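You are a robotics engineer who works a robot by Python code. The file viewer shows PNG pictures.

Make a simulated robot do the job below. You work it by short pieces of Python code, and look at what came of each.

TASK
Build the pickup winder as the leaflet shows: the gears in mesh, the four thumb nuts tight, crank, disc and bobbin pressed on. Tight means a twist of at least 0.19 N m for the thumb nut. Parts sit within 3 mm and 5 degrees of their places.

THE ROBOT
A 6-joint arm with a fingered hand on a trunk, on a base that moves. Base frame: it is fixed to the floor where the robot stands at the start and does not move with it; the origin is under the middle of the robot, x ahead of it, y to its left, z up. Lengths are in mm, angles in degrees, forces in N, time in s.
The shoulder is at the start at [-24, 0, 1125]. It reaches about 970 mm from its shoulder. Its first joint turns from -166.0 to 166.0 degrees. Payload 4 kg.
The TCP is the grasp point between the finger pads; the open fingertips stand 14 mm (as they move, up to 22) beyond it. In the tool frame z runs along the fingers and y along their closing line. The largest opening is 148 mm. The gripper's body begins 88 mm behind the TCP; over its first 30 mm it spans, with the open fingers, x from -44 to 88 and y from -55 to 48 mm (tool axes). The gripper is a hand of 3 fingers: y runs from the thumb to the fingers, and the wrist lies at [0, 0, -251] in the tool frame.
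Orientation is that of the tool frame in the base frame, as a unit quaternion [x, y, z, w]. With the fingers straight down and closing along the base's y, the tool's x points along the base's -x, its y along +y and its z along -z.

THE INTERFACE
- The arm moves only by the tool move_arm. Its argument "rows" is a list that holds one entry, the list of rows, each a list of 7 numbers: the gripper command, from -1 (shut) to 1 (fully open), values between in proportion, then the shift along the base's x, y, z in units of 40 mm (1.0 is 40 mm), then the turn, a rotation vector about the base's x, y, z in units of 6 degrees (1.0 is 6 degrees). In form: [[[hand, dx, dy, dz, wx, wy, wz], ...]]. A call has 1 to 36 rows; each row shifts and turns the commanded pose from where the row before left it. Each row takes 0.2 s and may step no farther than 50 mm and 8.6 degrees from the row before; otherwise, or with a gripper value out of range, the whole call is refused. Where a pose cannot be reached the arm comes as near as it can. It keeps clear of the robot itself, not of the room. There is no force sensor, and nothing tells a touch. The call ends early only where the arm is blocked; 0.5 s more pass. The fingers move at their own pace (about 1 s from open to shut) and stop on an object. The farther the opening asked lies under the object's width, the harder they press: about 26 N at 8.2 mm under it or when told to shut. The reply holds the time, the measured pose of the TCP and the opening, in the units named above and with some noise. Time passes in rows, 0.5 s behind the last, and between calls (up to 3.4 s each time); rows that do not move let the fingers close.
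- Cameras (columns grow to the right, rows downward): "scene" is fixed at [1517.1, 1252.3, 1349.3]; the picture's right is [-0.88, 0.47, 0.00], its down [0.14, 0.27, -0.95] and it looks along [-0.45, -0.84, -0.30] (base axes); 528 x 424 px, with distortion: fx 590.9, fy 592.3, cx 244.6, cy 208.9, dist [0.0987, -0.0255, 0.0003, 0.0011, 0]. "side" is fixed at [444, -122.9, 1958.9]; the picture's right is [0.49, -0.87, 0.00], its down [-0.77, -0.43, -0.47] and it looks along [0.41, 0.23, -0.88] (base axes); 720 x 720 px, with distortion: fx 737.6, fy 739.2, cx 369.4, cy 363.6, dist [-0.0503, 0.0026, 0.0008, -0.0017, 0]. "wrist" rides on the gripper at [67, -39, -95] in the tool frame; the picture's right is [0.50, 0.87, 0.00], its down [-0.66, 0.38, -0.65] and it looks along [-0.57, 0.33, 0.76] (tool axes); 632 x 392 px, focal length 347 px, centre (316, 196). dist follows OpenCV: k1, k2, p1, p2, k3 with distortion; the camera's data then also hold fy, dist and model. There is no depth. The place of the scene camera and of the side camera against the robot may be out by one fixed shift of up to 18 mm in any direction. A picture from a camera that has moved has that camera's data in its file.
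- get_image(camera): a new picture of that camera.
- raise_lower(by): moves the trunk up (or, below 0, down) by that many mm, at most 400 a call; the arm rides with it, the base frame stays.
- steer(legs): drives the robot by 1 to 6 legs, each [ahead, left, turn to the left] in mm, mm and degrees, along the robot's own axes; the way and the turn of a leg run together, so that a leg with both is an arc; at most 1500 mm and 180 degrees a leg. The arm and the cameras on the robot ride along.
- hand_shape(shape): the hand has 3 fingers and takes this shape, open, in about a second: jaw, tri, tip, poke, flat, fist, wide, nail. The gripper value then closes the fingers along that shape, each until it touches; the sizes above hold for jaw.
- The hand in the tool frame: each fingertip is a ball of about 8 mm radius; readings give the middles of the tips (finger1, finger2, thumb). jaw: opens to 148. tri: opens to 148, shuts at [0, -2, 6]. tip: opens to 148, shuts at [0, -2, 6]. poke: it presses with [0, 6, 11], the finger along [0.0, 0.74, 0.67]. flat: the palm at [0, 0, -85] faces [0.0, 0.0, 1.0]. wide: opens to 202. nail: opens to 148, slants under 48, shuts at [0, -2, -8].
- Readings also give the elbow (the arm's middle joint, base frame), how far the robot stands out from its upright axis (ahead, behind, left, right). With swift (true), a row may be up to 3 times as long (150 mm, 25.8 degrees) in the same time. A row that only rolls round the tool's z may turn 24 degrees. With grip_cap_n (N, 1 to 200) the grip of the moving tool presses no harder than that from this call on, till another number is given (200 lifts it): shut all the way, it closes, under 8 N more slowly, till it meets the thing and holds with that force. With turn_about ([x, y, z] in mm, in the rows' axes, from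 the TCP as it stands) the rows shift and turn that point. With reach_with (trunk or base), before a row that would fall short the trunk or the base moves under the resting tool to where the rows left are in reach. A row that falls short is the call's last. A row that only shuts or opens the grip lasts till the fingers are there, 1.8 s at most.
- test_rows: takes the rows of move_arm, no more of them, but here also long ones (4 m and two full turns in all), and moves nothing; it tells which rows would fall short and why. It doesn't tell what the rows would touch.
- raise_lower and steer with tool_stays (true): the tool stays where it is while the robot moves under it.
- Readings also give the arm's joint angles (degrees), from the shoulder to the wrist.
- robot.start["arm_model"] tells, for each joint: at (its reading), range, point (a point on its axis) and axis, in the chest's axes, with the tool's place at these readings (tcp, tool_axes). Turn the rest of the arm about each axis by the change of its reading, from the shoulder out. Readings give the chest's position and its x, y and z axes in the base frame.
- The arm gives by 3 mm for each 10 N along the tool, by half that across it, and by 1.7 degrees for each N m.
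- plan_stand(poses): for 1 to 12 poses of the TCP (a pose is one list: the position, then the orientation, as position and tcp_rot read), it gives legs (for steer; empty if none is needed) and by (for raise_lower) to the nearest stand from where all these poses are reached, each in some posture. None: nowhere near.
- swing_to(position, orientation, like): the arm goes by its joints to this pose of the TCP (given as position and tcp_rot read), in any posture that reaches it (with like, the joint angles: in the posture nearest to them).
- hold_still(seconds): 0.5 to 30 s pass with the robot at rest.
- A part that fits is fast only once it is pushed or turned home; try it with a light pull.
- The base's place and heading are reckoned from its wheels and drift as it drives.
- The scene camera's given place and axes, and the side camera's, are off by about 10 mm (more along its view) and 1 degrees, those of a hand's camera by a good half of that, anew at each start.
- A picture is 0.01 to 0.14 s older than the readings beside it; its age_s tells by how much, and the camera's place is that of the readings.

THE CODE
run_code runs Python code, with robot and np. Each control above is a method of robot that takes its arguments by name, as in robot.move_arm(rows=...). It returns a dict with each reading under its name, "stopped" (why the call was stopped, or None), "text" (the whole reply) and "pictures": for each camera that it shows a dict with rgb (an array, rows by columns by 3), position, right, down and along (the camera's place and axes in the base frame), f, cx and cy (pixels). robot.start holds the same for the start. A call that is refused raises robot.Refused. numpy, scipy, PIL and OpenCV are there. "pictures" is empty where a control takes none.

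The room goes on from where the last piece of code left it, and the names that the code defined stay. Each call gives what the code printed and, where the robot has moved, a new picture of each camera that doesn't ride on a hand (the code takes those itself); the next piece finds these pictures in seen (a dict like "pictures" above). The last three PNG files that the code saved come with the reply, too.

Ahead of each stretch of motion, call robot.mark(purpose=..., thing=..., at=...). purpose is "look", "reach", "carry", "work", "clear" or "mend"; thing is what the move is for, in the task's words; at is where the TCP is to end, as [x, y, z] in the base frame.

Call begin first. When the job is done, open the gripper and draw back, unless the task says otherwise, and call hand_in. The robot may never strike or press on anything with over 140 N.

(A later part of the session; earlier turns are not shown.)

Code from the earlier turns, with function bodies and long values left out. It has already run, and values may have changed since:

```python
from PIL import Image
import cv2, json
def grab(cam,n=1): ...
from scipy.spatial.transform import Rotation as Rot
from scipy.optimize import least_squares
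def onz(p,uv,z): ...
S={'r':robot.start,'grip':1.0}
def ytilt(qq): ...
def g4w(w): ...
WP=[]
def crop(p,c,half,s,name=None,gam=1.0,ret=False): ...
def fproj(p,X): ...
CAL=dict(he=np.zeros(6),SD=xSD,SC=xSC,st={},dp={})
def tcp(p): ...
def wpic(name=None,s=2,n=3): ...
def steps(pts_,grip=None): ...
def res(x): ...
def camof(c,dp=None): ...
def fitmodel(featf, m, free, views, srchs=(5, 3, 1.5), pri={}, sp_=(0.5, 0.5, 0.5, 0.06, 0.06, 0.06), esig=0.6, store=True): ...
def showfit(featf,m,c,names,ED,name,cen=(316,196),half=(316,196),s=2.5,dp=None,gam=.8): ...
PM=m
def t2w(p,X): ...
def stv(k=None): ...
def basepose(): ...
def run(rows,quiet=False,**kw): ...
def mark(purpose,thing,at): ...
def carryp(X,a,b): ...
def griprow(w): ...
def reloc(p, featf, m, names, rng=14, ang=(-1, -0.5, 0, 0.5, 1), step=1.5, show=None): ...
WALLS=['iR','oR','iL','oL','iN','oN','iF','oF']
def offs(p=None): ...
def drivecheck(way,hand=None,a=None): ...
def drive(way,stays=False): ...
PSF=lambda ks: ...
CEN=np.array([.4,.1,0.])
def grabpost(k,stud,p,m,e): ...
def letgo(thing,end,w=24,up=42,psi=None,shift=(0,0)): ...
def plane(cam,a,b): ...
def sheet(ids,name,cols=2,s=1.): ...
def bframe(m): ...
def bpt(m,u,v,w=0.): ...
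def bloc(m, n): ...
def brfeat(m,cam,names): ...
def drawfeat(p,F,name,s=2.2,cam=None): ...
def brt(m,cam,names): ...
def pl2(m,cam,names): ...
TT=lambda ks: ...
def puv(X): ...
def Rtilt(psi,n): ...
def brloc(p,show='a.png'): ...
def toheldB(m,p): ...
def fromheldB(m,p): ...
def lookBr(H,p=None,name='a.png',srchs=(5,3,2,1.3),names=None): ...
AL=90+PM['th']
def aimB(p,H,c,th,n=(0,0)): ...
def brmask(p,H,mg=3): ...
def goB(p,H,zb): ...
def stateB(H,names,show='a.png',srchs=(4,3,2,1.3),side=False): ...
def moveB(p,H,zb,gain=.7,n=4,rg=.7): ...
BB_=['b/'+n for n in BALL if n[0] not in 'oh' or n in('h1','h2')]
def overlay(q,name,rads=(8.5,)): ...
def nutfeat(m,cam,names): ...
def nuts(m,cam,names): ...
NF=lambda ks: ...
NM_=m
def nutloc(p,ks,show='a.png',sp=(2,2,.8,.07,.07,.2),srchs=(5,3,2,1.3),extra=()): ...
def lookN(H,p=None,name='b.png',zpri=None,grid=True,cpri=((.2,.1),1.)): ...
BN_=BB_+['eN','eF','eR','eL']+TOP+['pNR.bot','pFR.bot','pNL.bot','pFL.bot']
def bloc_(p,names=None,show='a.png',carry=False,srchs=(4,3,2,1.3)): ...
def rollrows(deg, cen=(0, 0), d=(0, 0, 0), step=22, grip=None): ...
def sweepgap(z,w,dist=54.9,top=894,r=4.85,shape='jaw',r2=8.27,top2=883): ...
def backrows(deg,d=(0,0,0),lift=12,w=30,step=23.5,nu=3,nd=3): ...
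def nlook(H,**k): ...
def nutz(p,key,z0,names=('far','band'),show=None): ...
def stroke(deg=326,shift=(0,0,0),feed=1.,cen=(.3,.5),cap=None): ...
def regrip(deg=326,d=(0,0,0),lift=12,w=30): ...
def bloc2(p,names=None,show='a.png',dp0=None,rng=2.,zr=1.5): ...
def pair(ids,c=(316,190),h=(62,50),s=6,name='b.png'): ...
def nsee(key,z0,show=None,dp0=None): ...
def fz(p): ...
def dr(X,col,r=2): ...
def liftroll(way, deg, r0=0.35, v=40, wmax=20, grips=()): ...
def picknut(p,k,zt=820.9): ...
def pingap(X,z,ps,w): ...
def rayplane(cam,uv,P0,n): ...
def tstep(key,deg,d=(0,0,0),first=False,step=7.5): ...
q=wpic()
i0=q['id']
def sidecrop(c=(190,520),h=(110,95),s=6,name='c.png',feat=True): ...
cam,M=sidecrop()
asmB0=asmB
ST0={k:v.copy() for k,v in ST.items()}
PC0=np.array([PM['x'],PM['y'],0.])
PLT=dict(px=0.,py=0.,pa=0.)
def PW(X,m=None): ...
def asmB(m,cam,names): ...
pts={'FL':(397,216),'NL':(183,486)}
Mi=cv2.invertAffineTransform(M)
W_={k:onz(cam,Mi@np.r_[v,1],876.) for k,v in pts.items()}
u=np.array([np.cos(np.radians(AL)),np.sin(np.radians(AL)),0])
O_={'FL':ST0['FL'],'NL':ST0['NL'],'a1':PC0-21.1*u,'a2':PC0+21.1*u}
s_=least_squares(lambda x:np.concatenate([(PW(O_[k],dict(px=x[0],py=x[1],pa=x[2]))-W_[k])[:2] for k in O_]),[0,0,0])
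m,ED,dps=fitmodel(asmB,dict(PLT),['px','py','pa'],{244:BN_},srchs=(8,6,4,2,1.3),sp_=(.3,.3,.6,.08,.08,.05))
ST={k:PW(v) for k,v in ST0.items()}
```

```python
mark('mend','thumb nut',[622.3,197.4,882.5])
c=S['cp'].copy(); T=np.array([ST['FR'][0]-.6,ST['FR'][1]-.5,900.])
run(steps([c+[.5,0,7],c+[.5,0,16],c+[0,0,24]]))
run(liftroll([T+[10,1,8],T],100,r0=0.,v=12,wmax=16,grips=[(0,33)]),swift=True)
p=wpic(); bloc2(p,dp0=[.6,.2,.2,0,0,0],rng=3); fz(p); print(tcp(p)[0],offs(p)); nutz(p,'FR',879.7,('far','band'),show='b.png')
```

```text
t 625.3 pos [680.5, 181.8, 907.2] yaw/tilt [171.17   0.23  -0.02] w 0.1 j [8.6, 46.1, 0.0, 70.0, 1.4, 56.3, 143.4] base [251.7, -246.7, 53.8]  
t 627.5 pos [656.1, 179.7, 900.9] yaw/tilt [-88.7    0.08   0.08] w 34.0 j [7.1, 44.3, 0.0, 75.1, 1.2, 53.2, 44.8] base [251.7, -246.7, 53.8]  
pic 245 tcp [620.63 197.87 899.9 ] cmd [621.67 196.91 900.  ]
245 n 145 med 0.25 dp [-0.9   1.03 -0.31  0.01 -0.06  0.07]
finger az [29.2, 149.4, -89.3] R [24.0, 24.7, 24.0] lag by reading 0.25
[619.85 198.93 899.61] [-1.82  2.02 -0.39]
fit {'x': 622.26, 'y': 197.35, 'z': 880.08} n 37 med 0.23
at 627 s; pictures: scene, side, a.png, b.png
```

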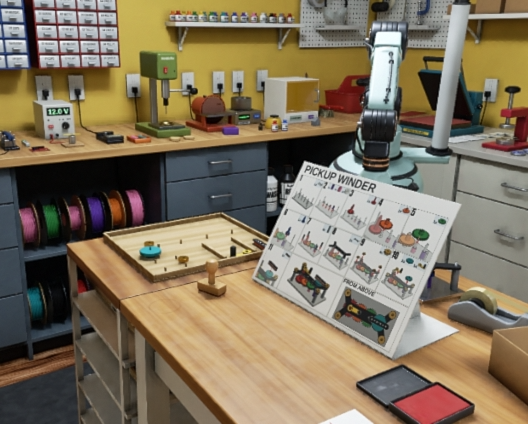

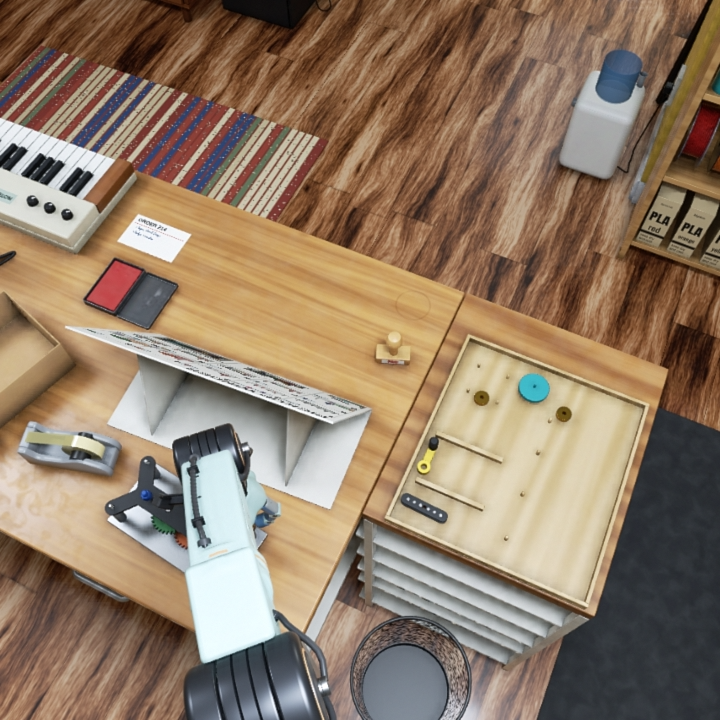

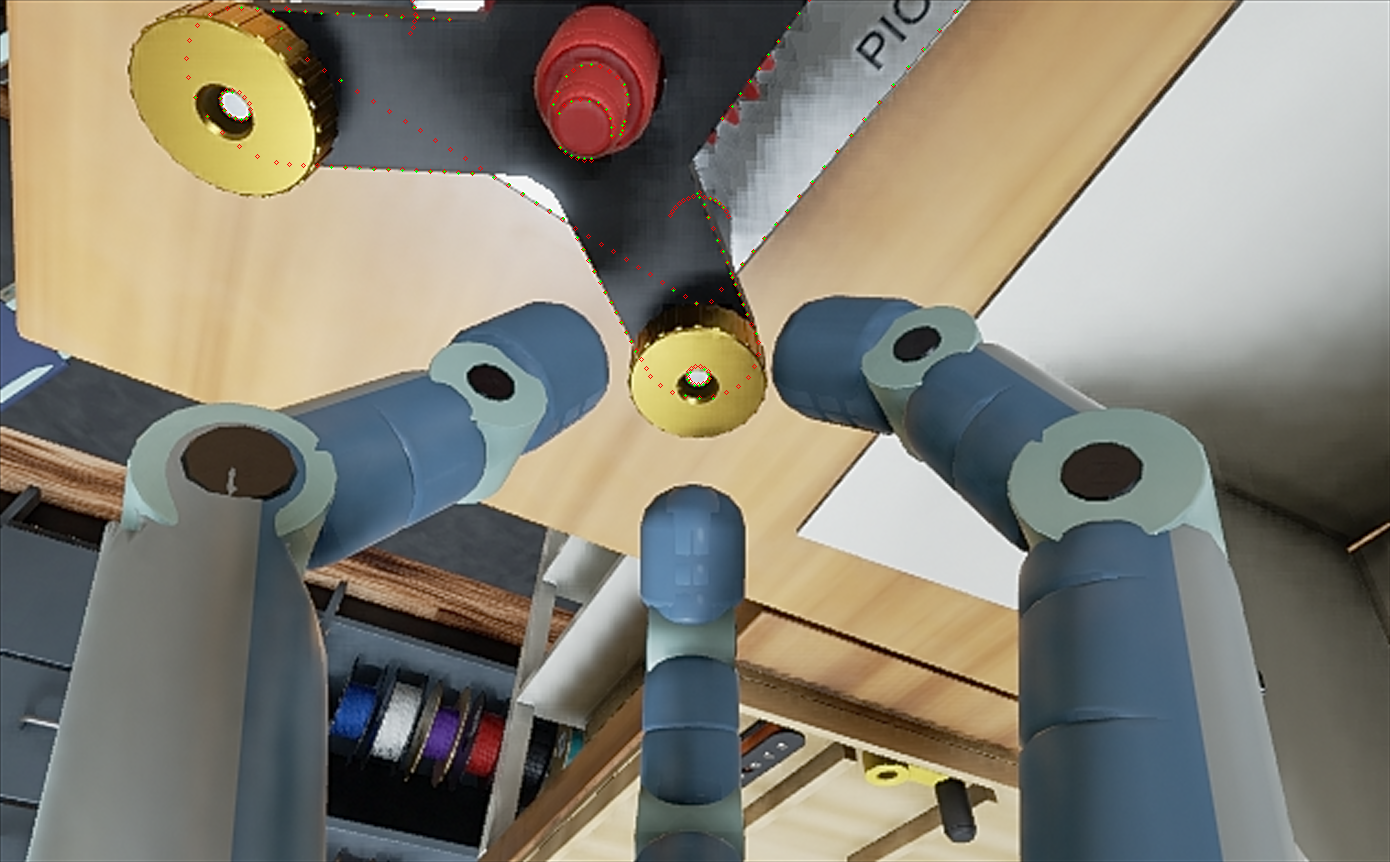

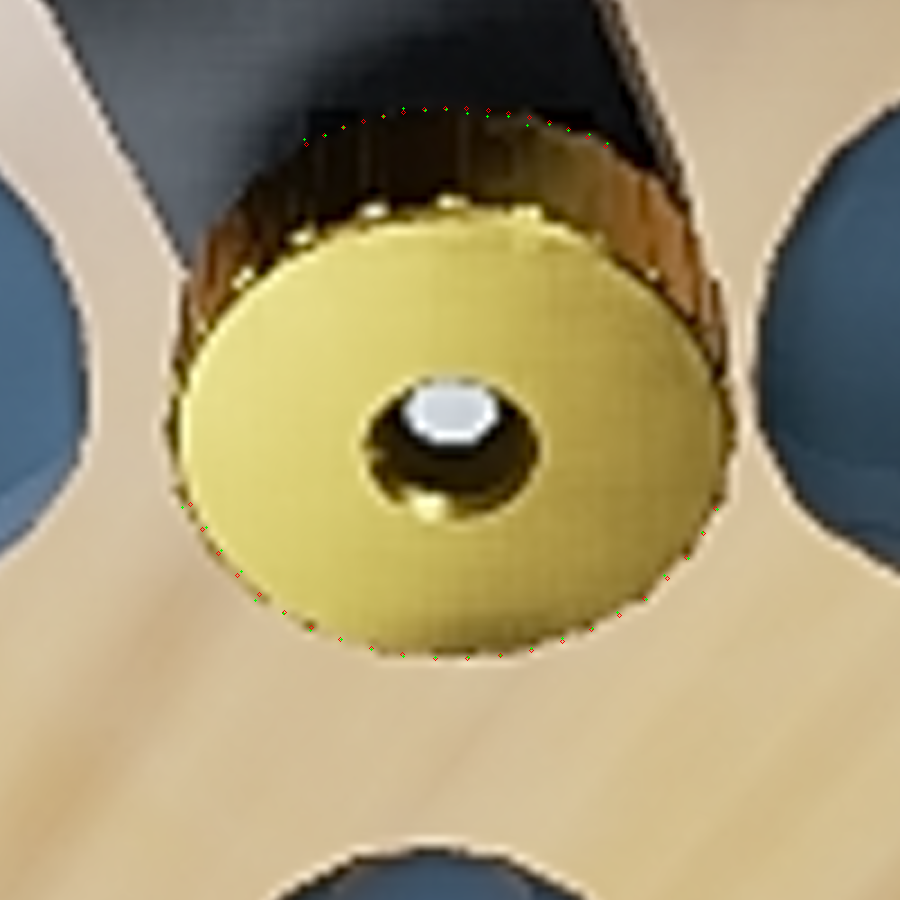

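```python
def godown(p,X,zt,gain=.7,prof=(.3,.65,.9,1.)):
    e=np.array(X)-t2w(p,CEN); c=S['cp']+[e[0]*gain,e[1]*gain,0]; D=tcp(p)[0][2]-zt
    run(steps([c-[0,0,D*s] for s in prof]))
def bend(p):
    a=[np.degrees(np.arctan2(f[1],f[0])) for f in p['r']['fingertips']]; return max(30-a[0],150-a[1]%360)
def lagr(p): return (ytilt(p['r']['tcp_rot'])[0]+stv()[2]-ytilt(S['cR'].as_quat())[0]+180)%360-180
godown(p,ST['FR'],882.6)
run(griprow(None),grip_cap_n=16); p=wpic(); bloc2(p,show=None); i0=p['id']; fz(p); print(tcp(p)[0]-ST['FR'],offs(p))
for k in range(3):
    p=tstep('FR',11.25,step=5.7)
    if bend(p)>11 or lagr(p)>.7: break
pair(range(i0,p['id']+1),h=(45,42),s=9)
```

```text
t 628.6 pos [659.2, 180.0, 884.3] yaw/tilt [-89.03   0.08   0.08] w 34.0 j [7.2, 45.7, 0.0, 75.0, 1.2, 51.8, 44.8] base [251.7, -246.7, 53.8]  
t 630.5 pos [659.0, 180.1, 883.9] yaw/tilt [-89.03   0.     0.  ] w 23.6 j [7.2, 45.6, 0.0, 75.3, 1.2, 51.6, 44.9] base [251.7, -246.7, 53.8]  
pic 246 tcp [622.44 197.49 884.11] cmd [623.27 196.12 882.99]
246 n 149 med 0.21 dp [-0.91  0.8  -0.35  0.01 -0.03  0.04]
finger az [32.3, 150.6, -89.7] R [17.8, 17.3, 17.3] lag by reading -0.08
[-0.69  0.88  7.56] [-1.69  2.17  0.77]
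pic 247 tcp [621.96 197.56 883.52] cmd [623.33 196.16 882.99]
247 n 153 med 0.21 dp [-0.23  0.34 -0.02  0.12 -0.01 -0.05]
  j7 56.2 tcp-stud [-0.63  0.65  3.63] pic lag -0.04 finger az [19.6, 141.9, -89.7] R [18.2, 17.2, 17.3] lag by reading -0.03
pic 248 tcp [623.45 198.69 883.65] cmd [623.4  196.19 882.99]
248 n 153 med 0.23 dp [-0.4   0.83  0.26  0.15  0.08 -0.01]
  j7 67.2 tcp-stud [0.57 2.33 3.97] pic lag 0.10 finger az [19.4, 139.2, -90.3] R [15.7, 19.1, 18.6] lag by reading 0.17
pic 249 tcp [622.72 198.57 883.92] cmd [623.46 196.2  882.99]
249 n 139 med 0.19 dp [-0.45 -0.27 -0.99  0.11  0.05  0.42]
  j7 78.2 tcp-stud [0.53 1.04 3.08] pic lag 0.74 finger az [40.5, -172.5, -88.7] R [17.2, 18.5, 17.1] lag by reading 0.34
at 633 s; pictures: scene, side, b.png
```

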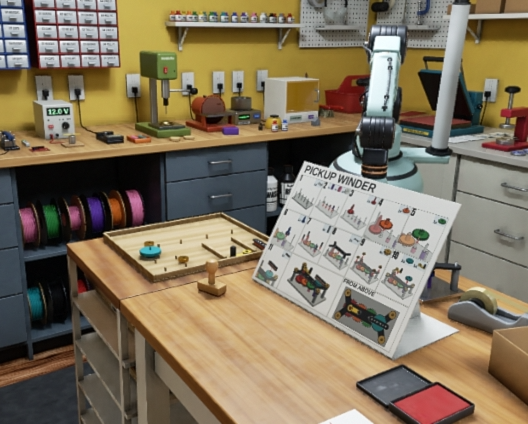

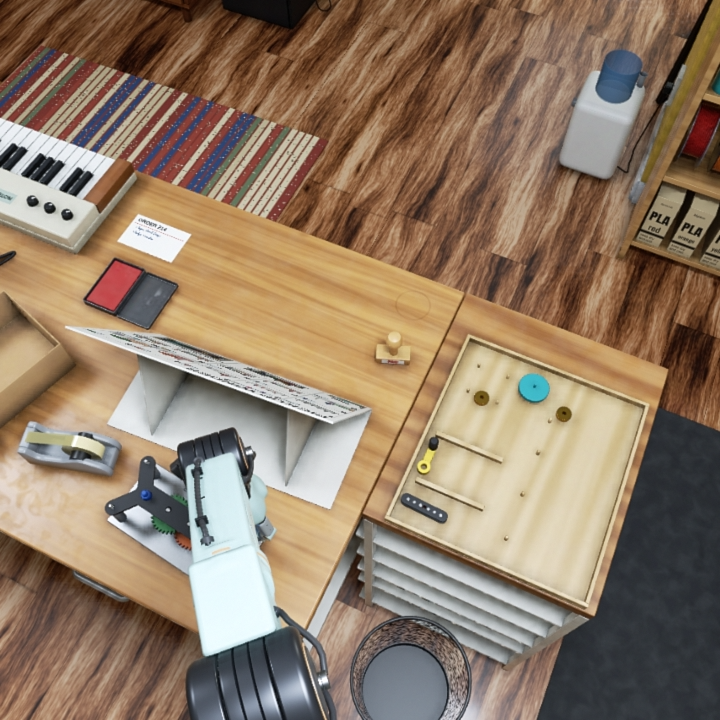

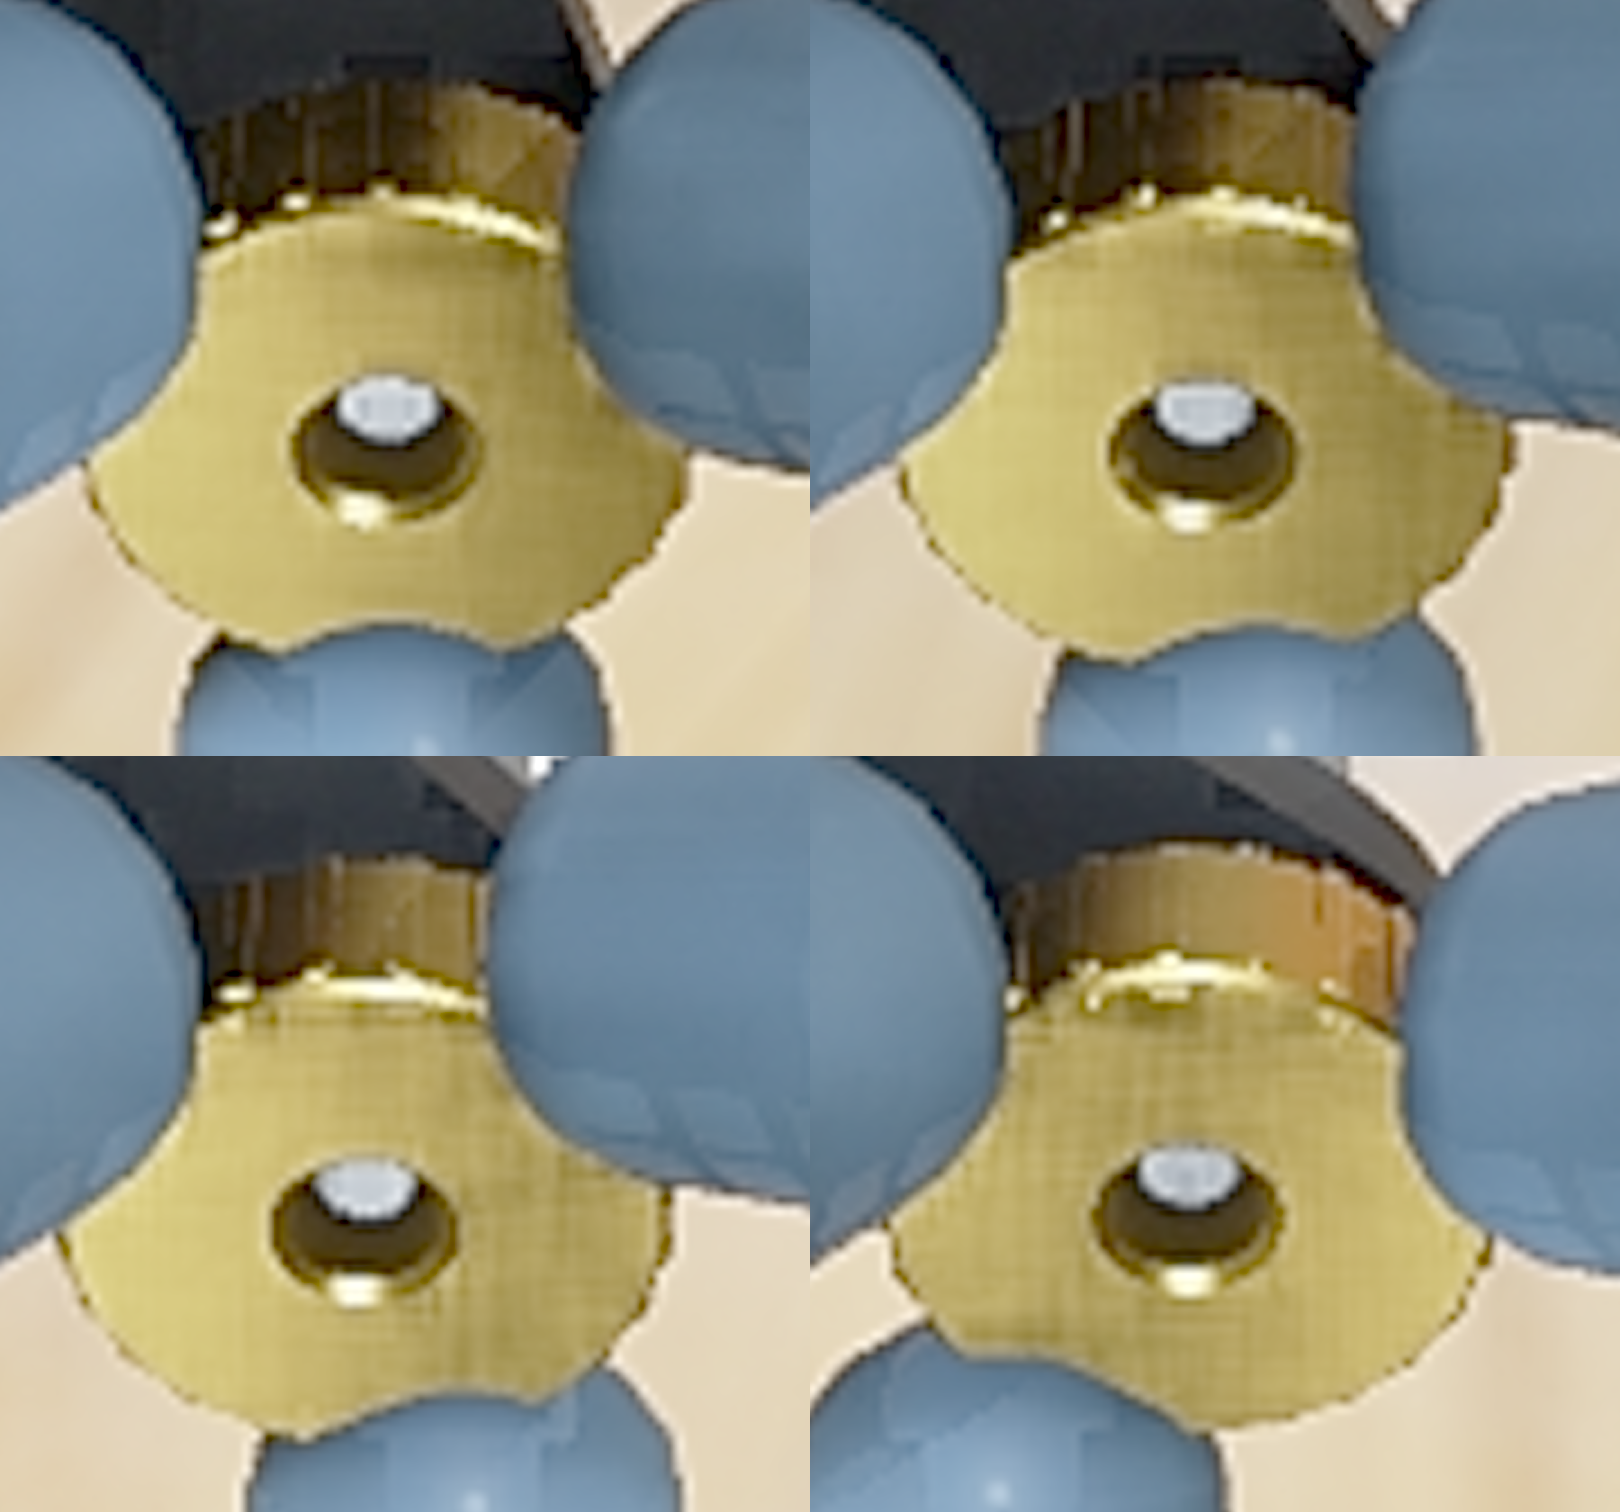

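```python
i0=p['id']
for k in range(3):
    p=tstep('FR',11.25,step=5.7)
    if bend(p)>8 or lagr(p)>.6: break
pair(range(i0,p['id']+1),h=(45,42),s=9)
```

```text
pic 250 tcp [620.91 201.8  887.18] cmd [623.54 196.2  882.99]
250 n 169 med 0.33 dp [-0.29  0.52 -0.    0.04 -0.08  0.2 ]
  j7 89.8 tcp-stud [-1.26  4.91  7.39] pic lag 0.01 finger az [24.6, -145.0, -87.3] R [15.4, 14.6, 8.6] lag by reading -0.15
pic 251 tcp [621.35 200.59 887.5 ] cmd [623.6  196.18 882.99]
251 n 157 med 0.19 dp [-0.02  0.59  0.46  0.02  0.06  0.17]
  j7 101.3 tcp-stud [-0.84  3.7   8.27] pic lag -0.06 finger az [16.6, -165.2, -87.2] R [16.8, 16.0, 14.3] lag by reading -0.25
at 635 s; pictures: scene, side, b.png
```

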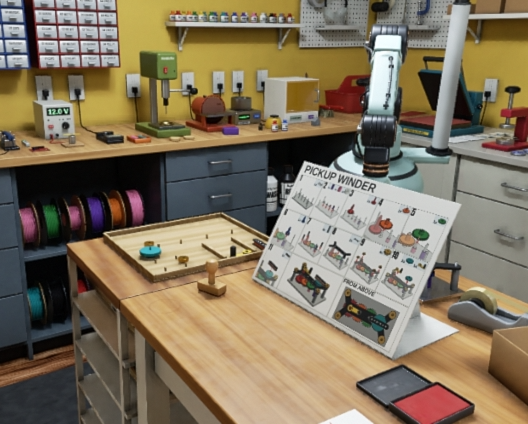

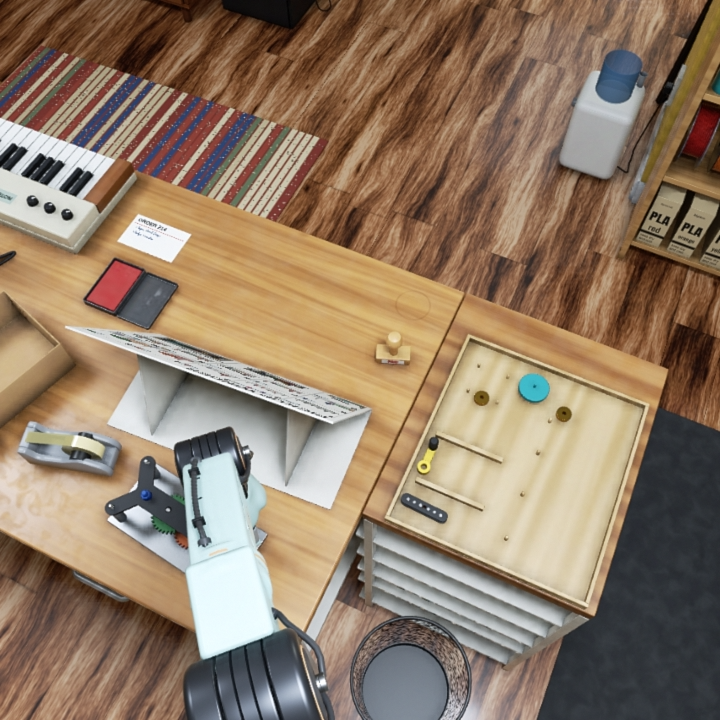

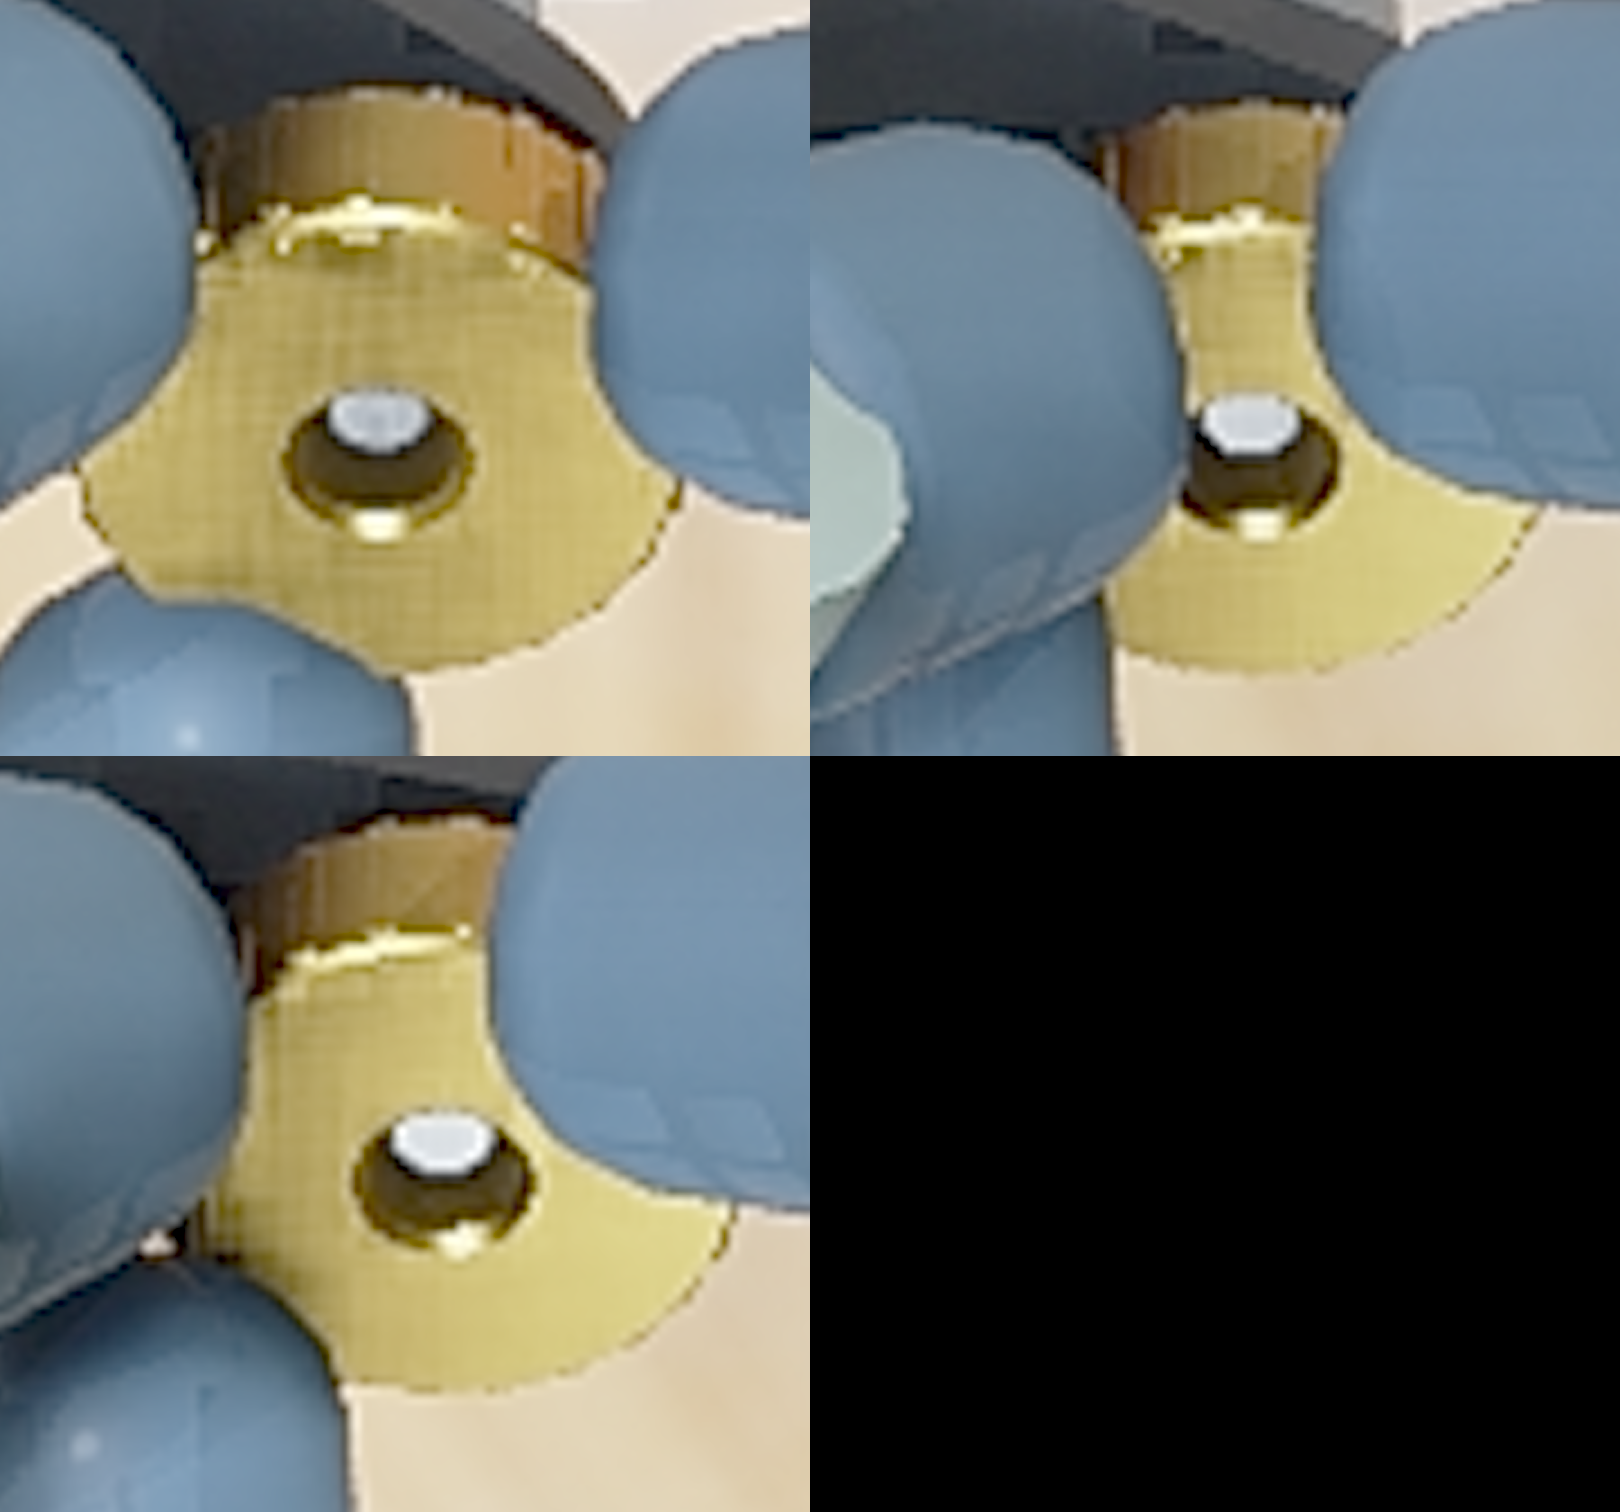

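```python
mark('clear','thumb nut',[622,197,925])
run(steps([S['cp']+[0,0,3]],grip=g4w(36))+griprow(36))
p=wpic(); bloc2(p); fz(p); print(tcp(p)[0],offs(p)); nutz(p,'FR',879.7,('far','band'),show='b.png'); sidecrop()
```

```text
t 636.2 pos [660.1, 181.4, 885.5] yaw/tilt [-145.34   -0.18    0.18] w 36.4 j [7.2, 45.7, 0.0, 74.5, 1.2, 52.4, 101.1] base [251.7, -246.7, 53.8]  
pic 252 tcp [623.68 198.8  886.1 ] cmd [623.6  196.18 885.99]
252 n 161 med 0.17 dp [-0.36  0.68  0.51  0.04  0.06  0.12]
finger az [29.5, 149.6, -89.3] R [27.0, 25.7, 25.9] lag by reading -0.14
[623.34 199.45 886.61] [-0.27  3.27  0.62]
fit {'x': 622.42, 'y': 197.41, 'z': 880.2} n 38 med 0.26
at 636 s; pictures: scene, side, a.png, b.png, c.png
```

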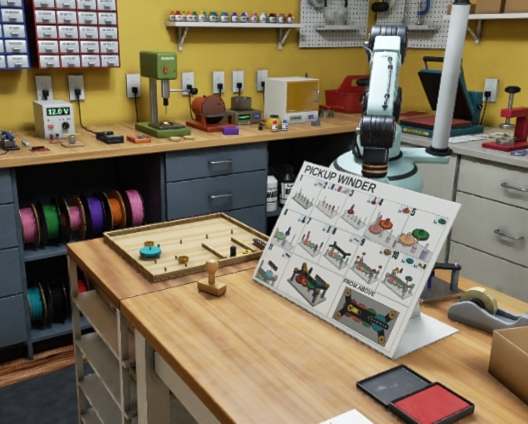

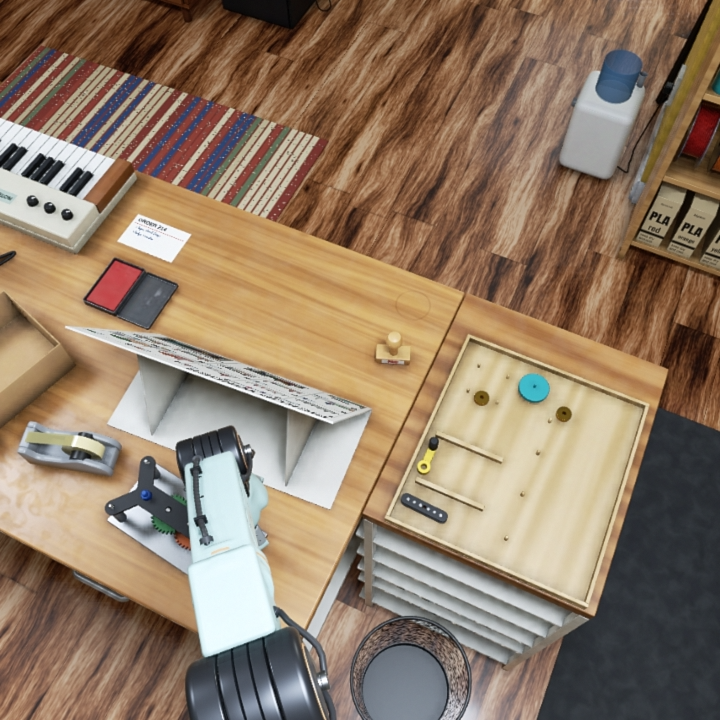

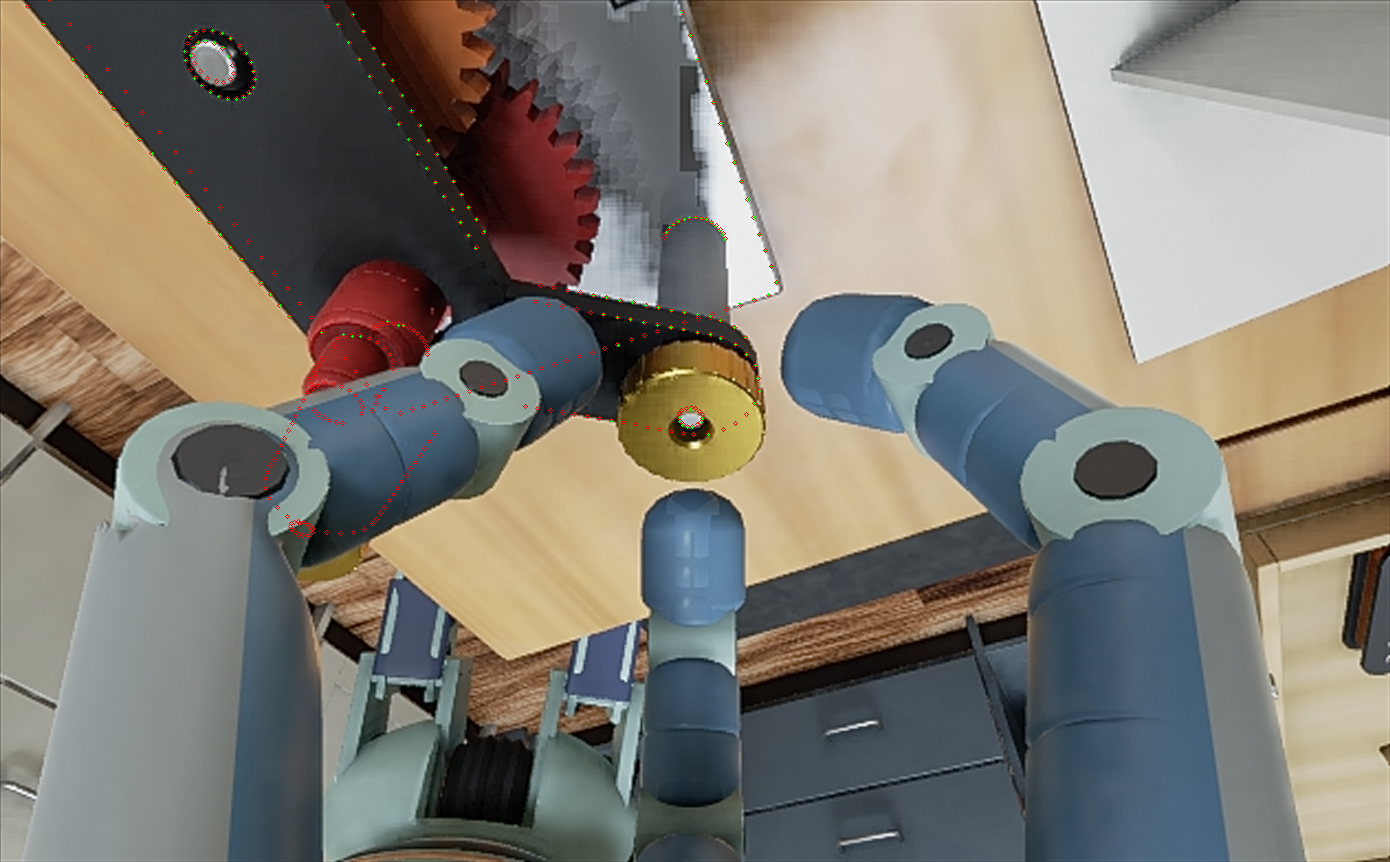

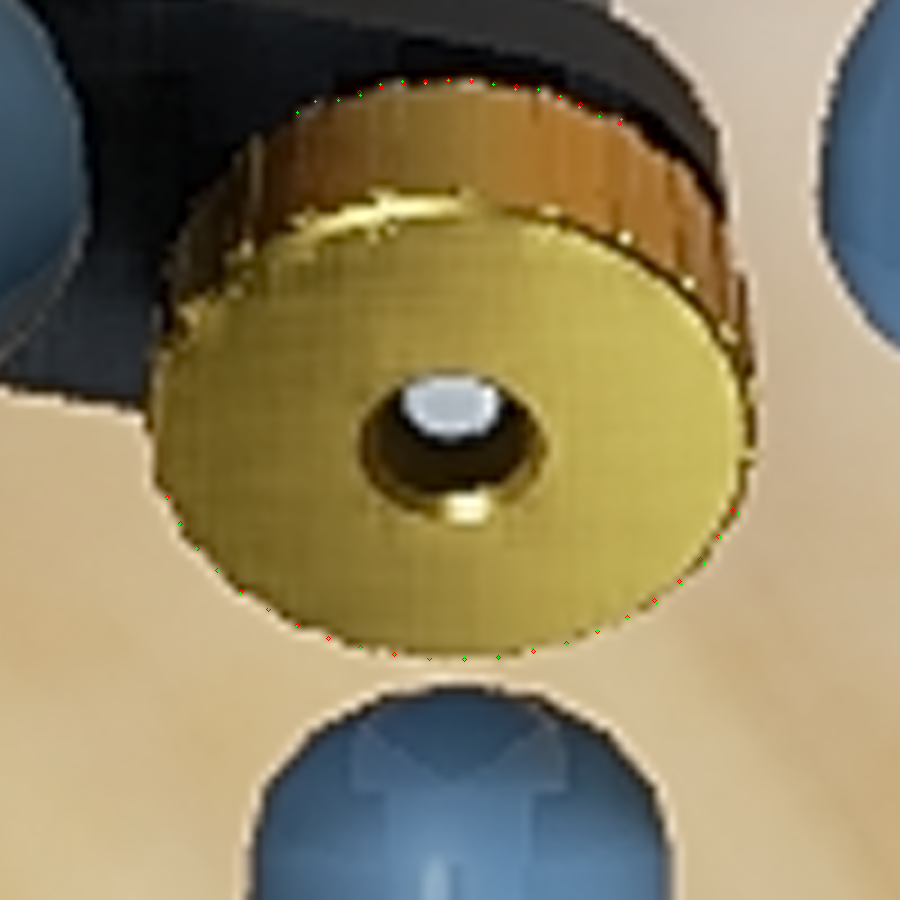

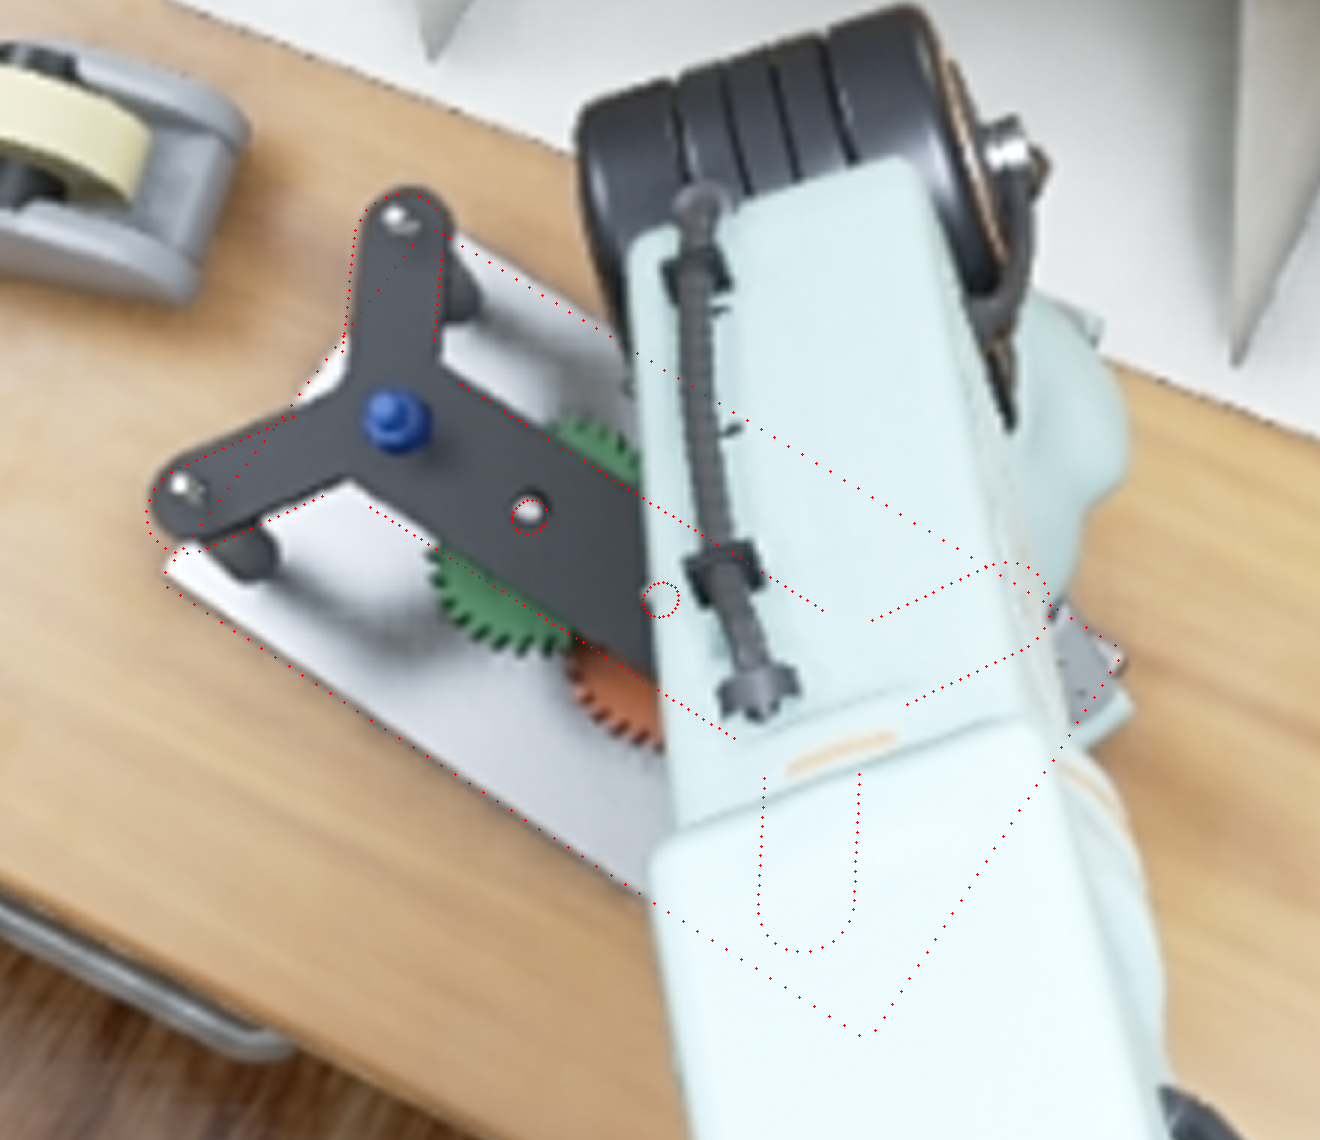

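```python
way=[(350,-492,57),(578,-570,56)]; end=np.array([975,-195,932.]); b=basepose(); hand=carryp(end,np.array(way[-1],float),b); print(b,hand); drivecheck(way,hand=hand)
c=S['cp'].copy(); mark('clear','thumb nut',hand)
run(liftroll([c+[0,0,26],c+[-2,-6,44],hand],110,r0=.22,v=26,wmax=20,grips=[(.4,33)]),swift=True)
pl=wpic(); Image.fromarray(pl['rgb']).resize((1264,784),Image.LANCZOS).save('b.png')
mark('reach','thumb nut',[1062.3,-153.5,821])
drive(way); p=wpic(); reloc(p,nuts,NM_,WALLS,rng=24,step=2,show='a.png'); S['cp']=tcp(p)[0]; sidecrop()
```

```text
[ 241.37 -252.64   57.23] [630.25 130.77 932.  ]
legs [[-142.0, -221.0, -0.0], [61.0, -233.0, -1.0]] box gaps bin/cart/table [[-50, 70, 143], [12, 59, 200]] round cart 315 | hand-leaflet 116 hand ends [ 975. -195.  932.] min y -570
t 638.3 pos [661.6, 114.8, 931.2] yaw/tilt [-34.8   -0.15   0.29] w 31.9 j [12.1, 35.5, 0.0, 86.7, 2.2, 50.6, -14.8] base [251.7, -246.7, 53.8]  
pic 253 tcp [628.76 131.96 931.57] cmd [630.25 130.77 932.  ]
legs [[-142.0, -221.0, -0.0], [61.0, -233.0, -1.0]] box gaps bin/cart/table [[-50, 70, 143], [12, 59, 200]] round cart 315 | hand-leaflet 116 hand ends [ 975. -195.  932.] min y -570
t 643.2 pos [990.1, -237.0, 931.5] yaw/tilt [-36.94  -0.07   0.14] w 31.9 j [12.1, 35.6, 0.0, 86.5, 2.2, 50.7, -14.5] base [570.2, -587.2, 52.1]  
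base [ 579.65 -573.49   55.53] cp [ 977.87 -198.82  931.5 ] psi cmd [-33.52  -0.27   0.25]
pic 254 tcp [ 978.01 -199.19  931.66] cmd [ 977.87 -198.82  931.5 ]
254 n 108 med 0.15 dp [ 0.39 -0.29 -0.27  0.    0.02  0.16]
254 n 106 med 0.14 dp [-0.09 -0.03 -0.19  0.01  0.02  0.01]
st [-32.34  26.35   3.09] base [ 569.83 -572.38   55.19] tcp [ 970.27 -200.45  931.44] cmd [ 970.25 -200.06  931.5 ]
at 643 s; pictures: scene, side, b.png, a.png, c.png
```

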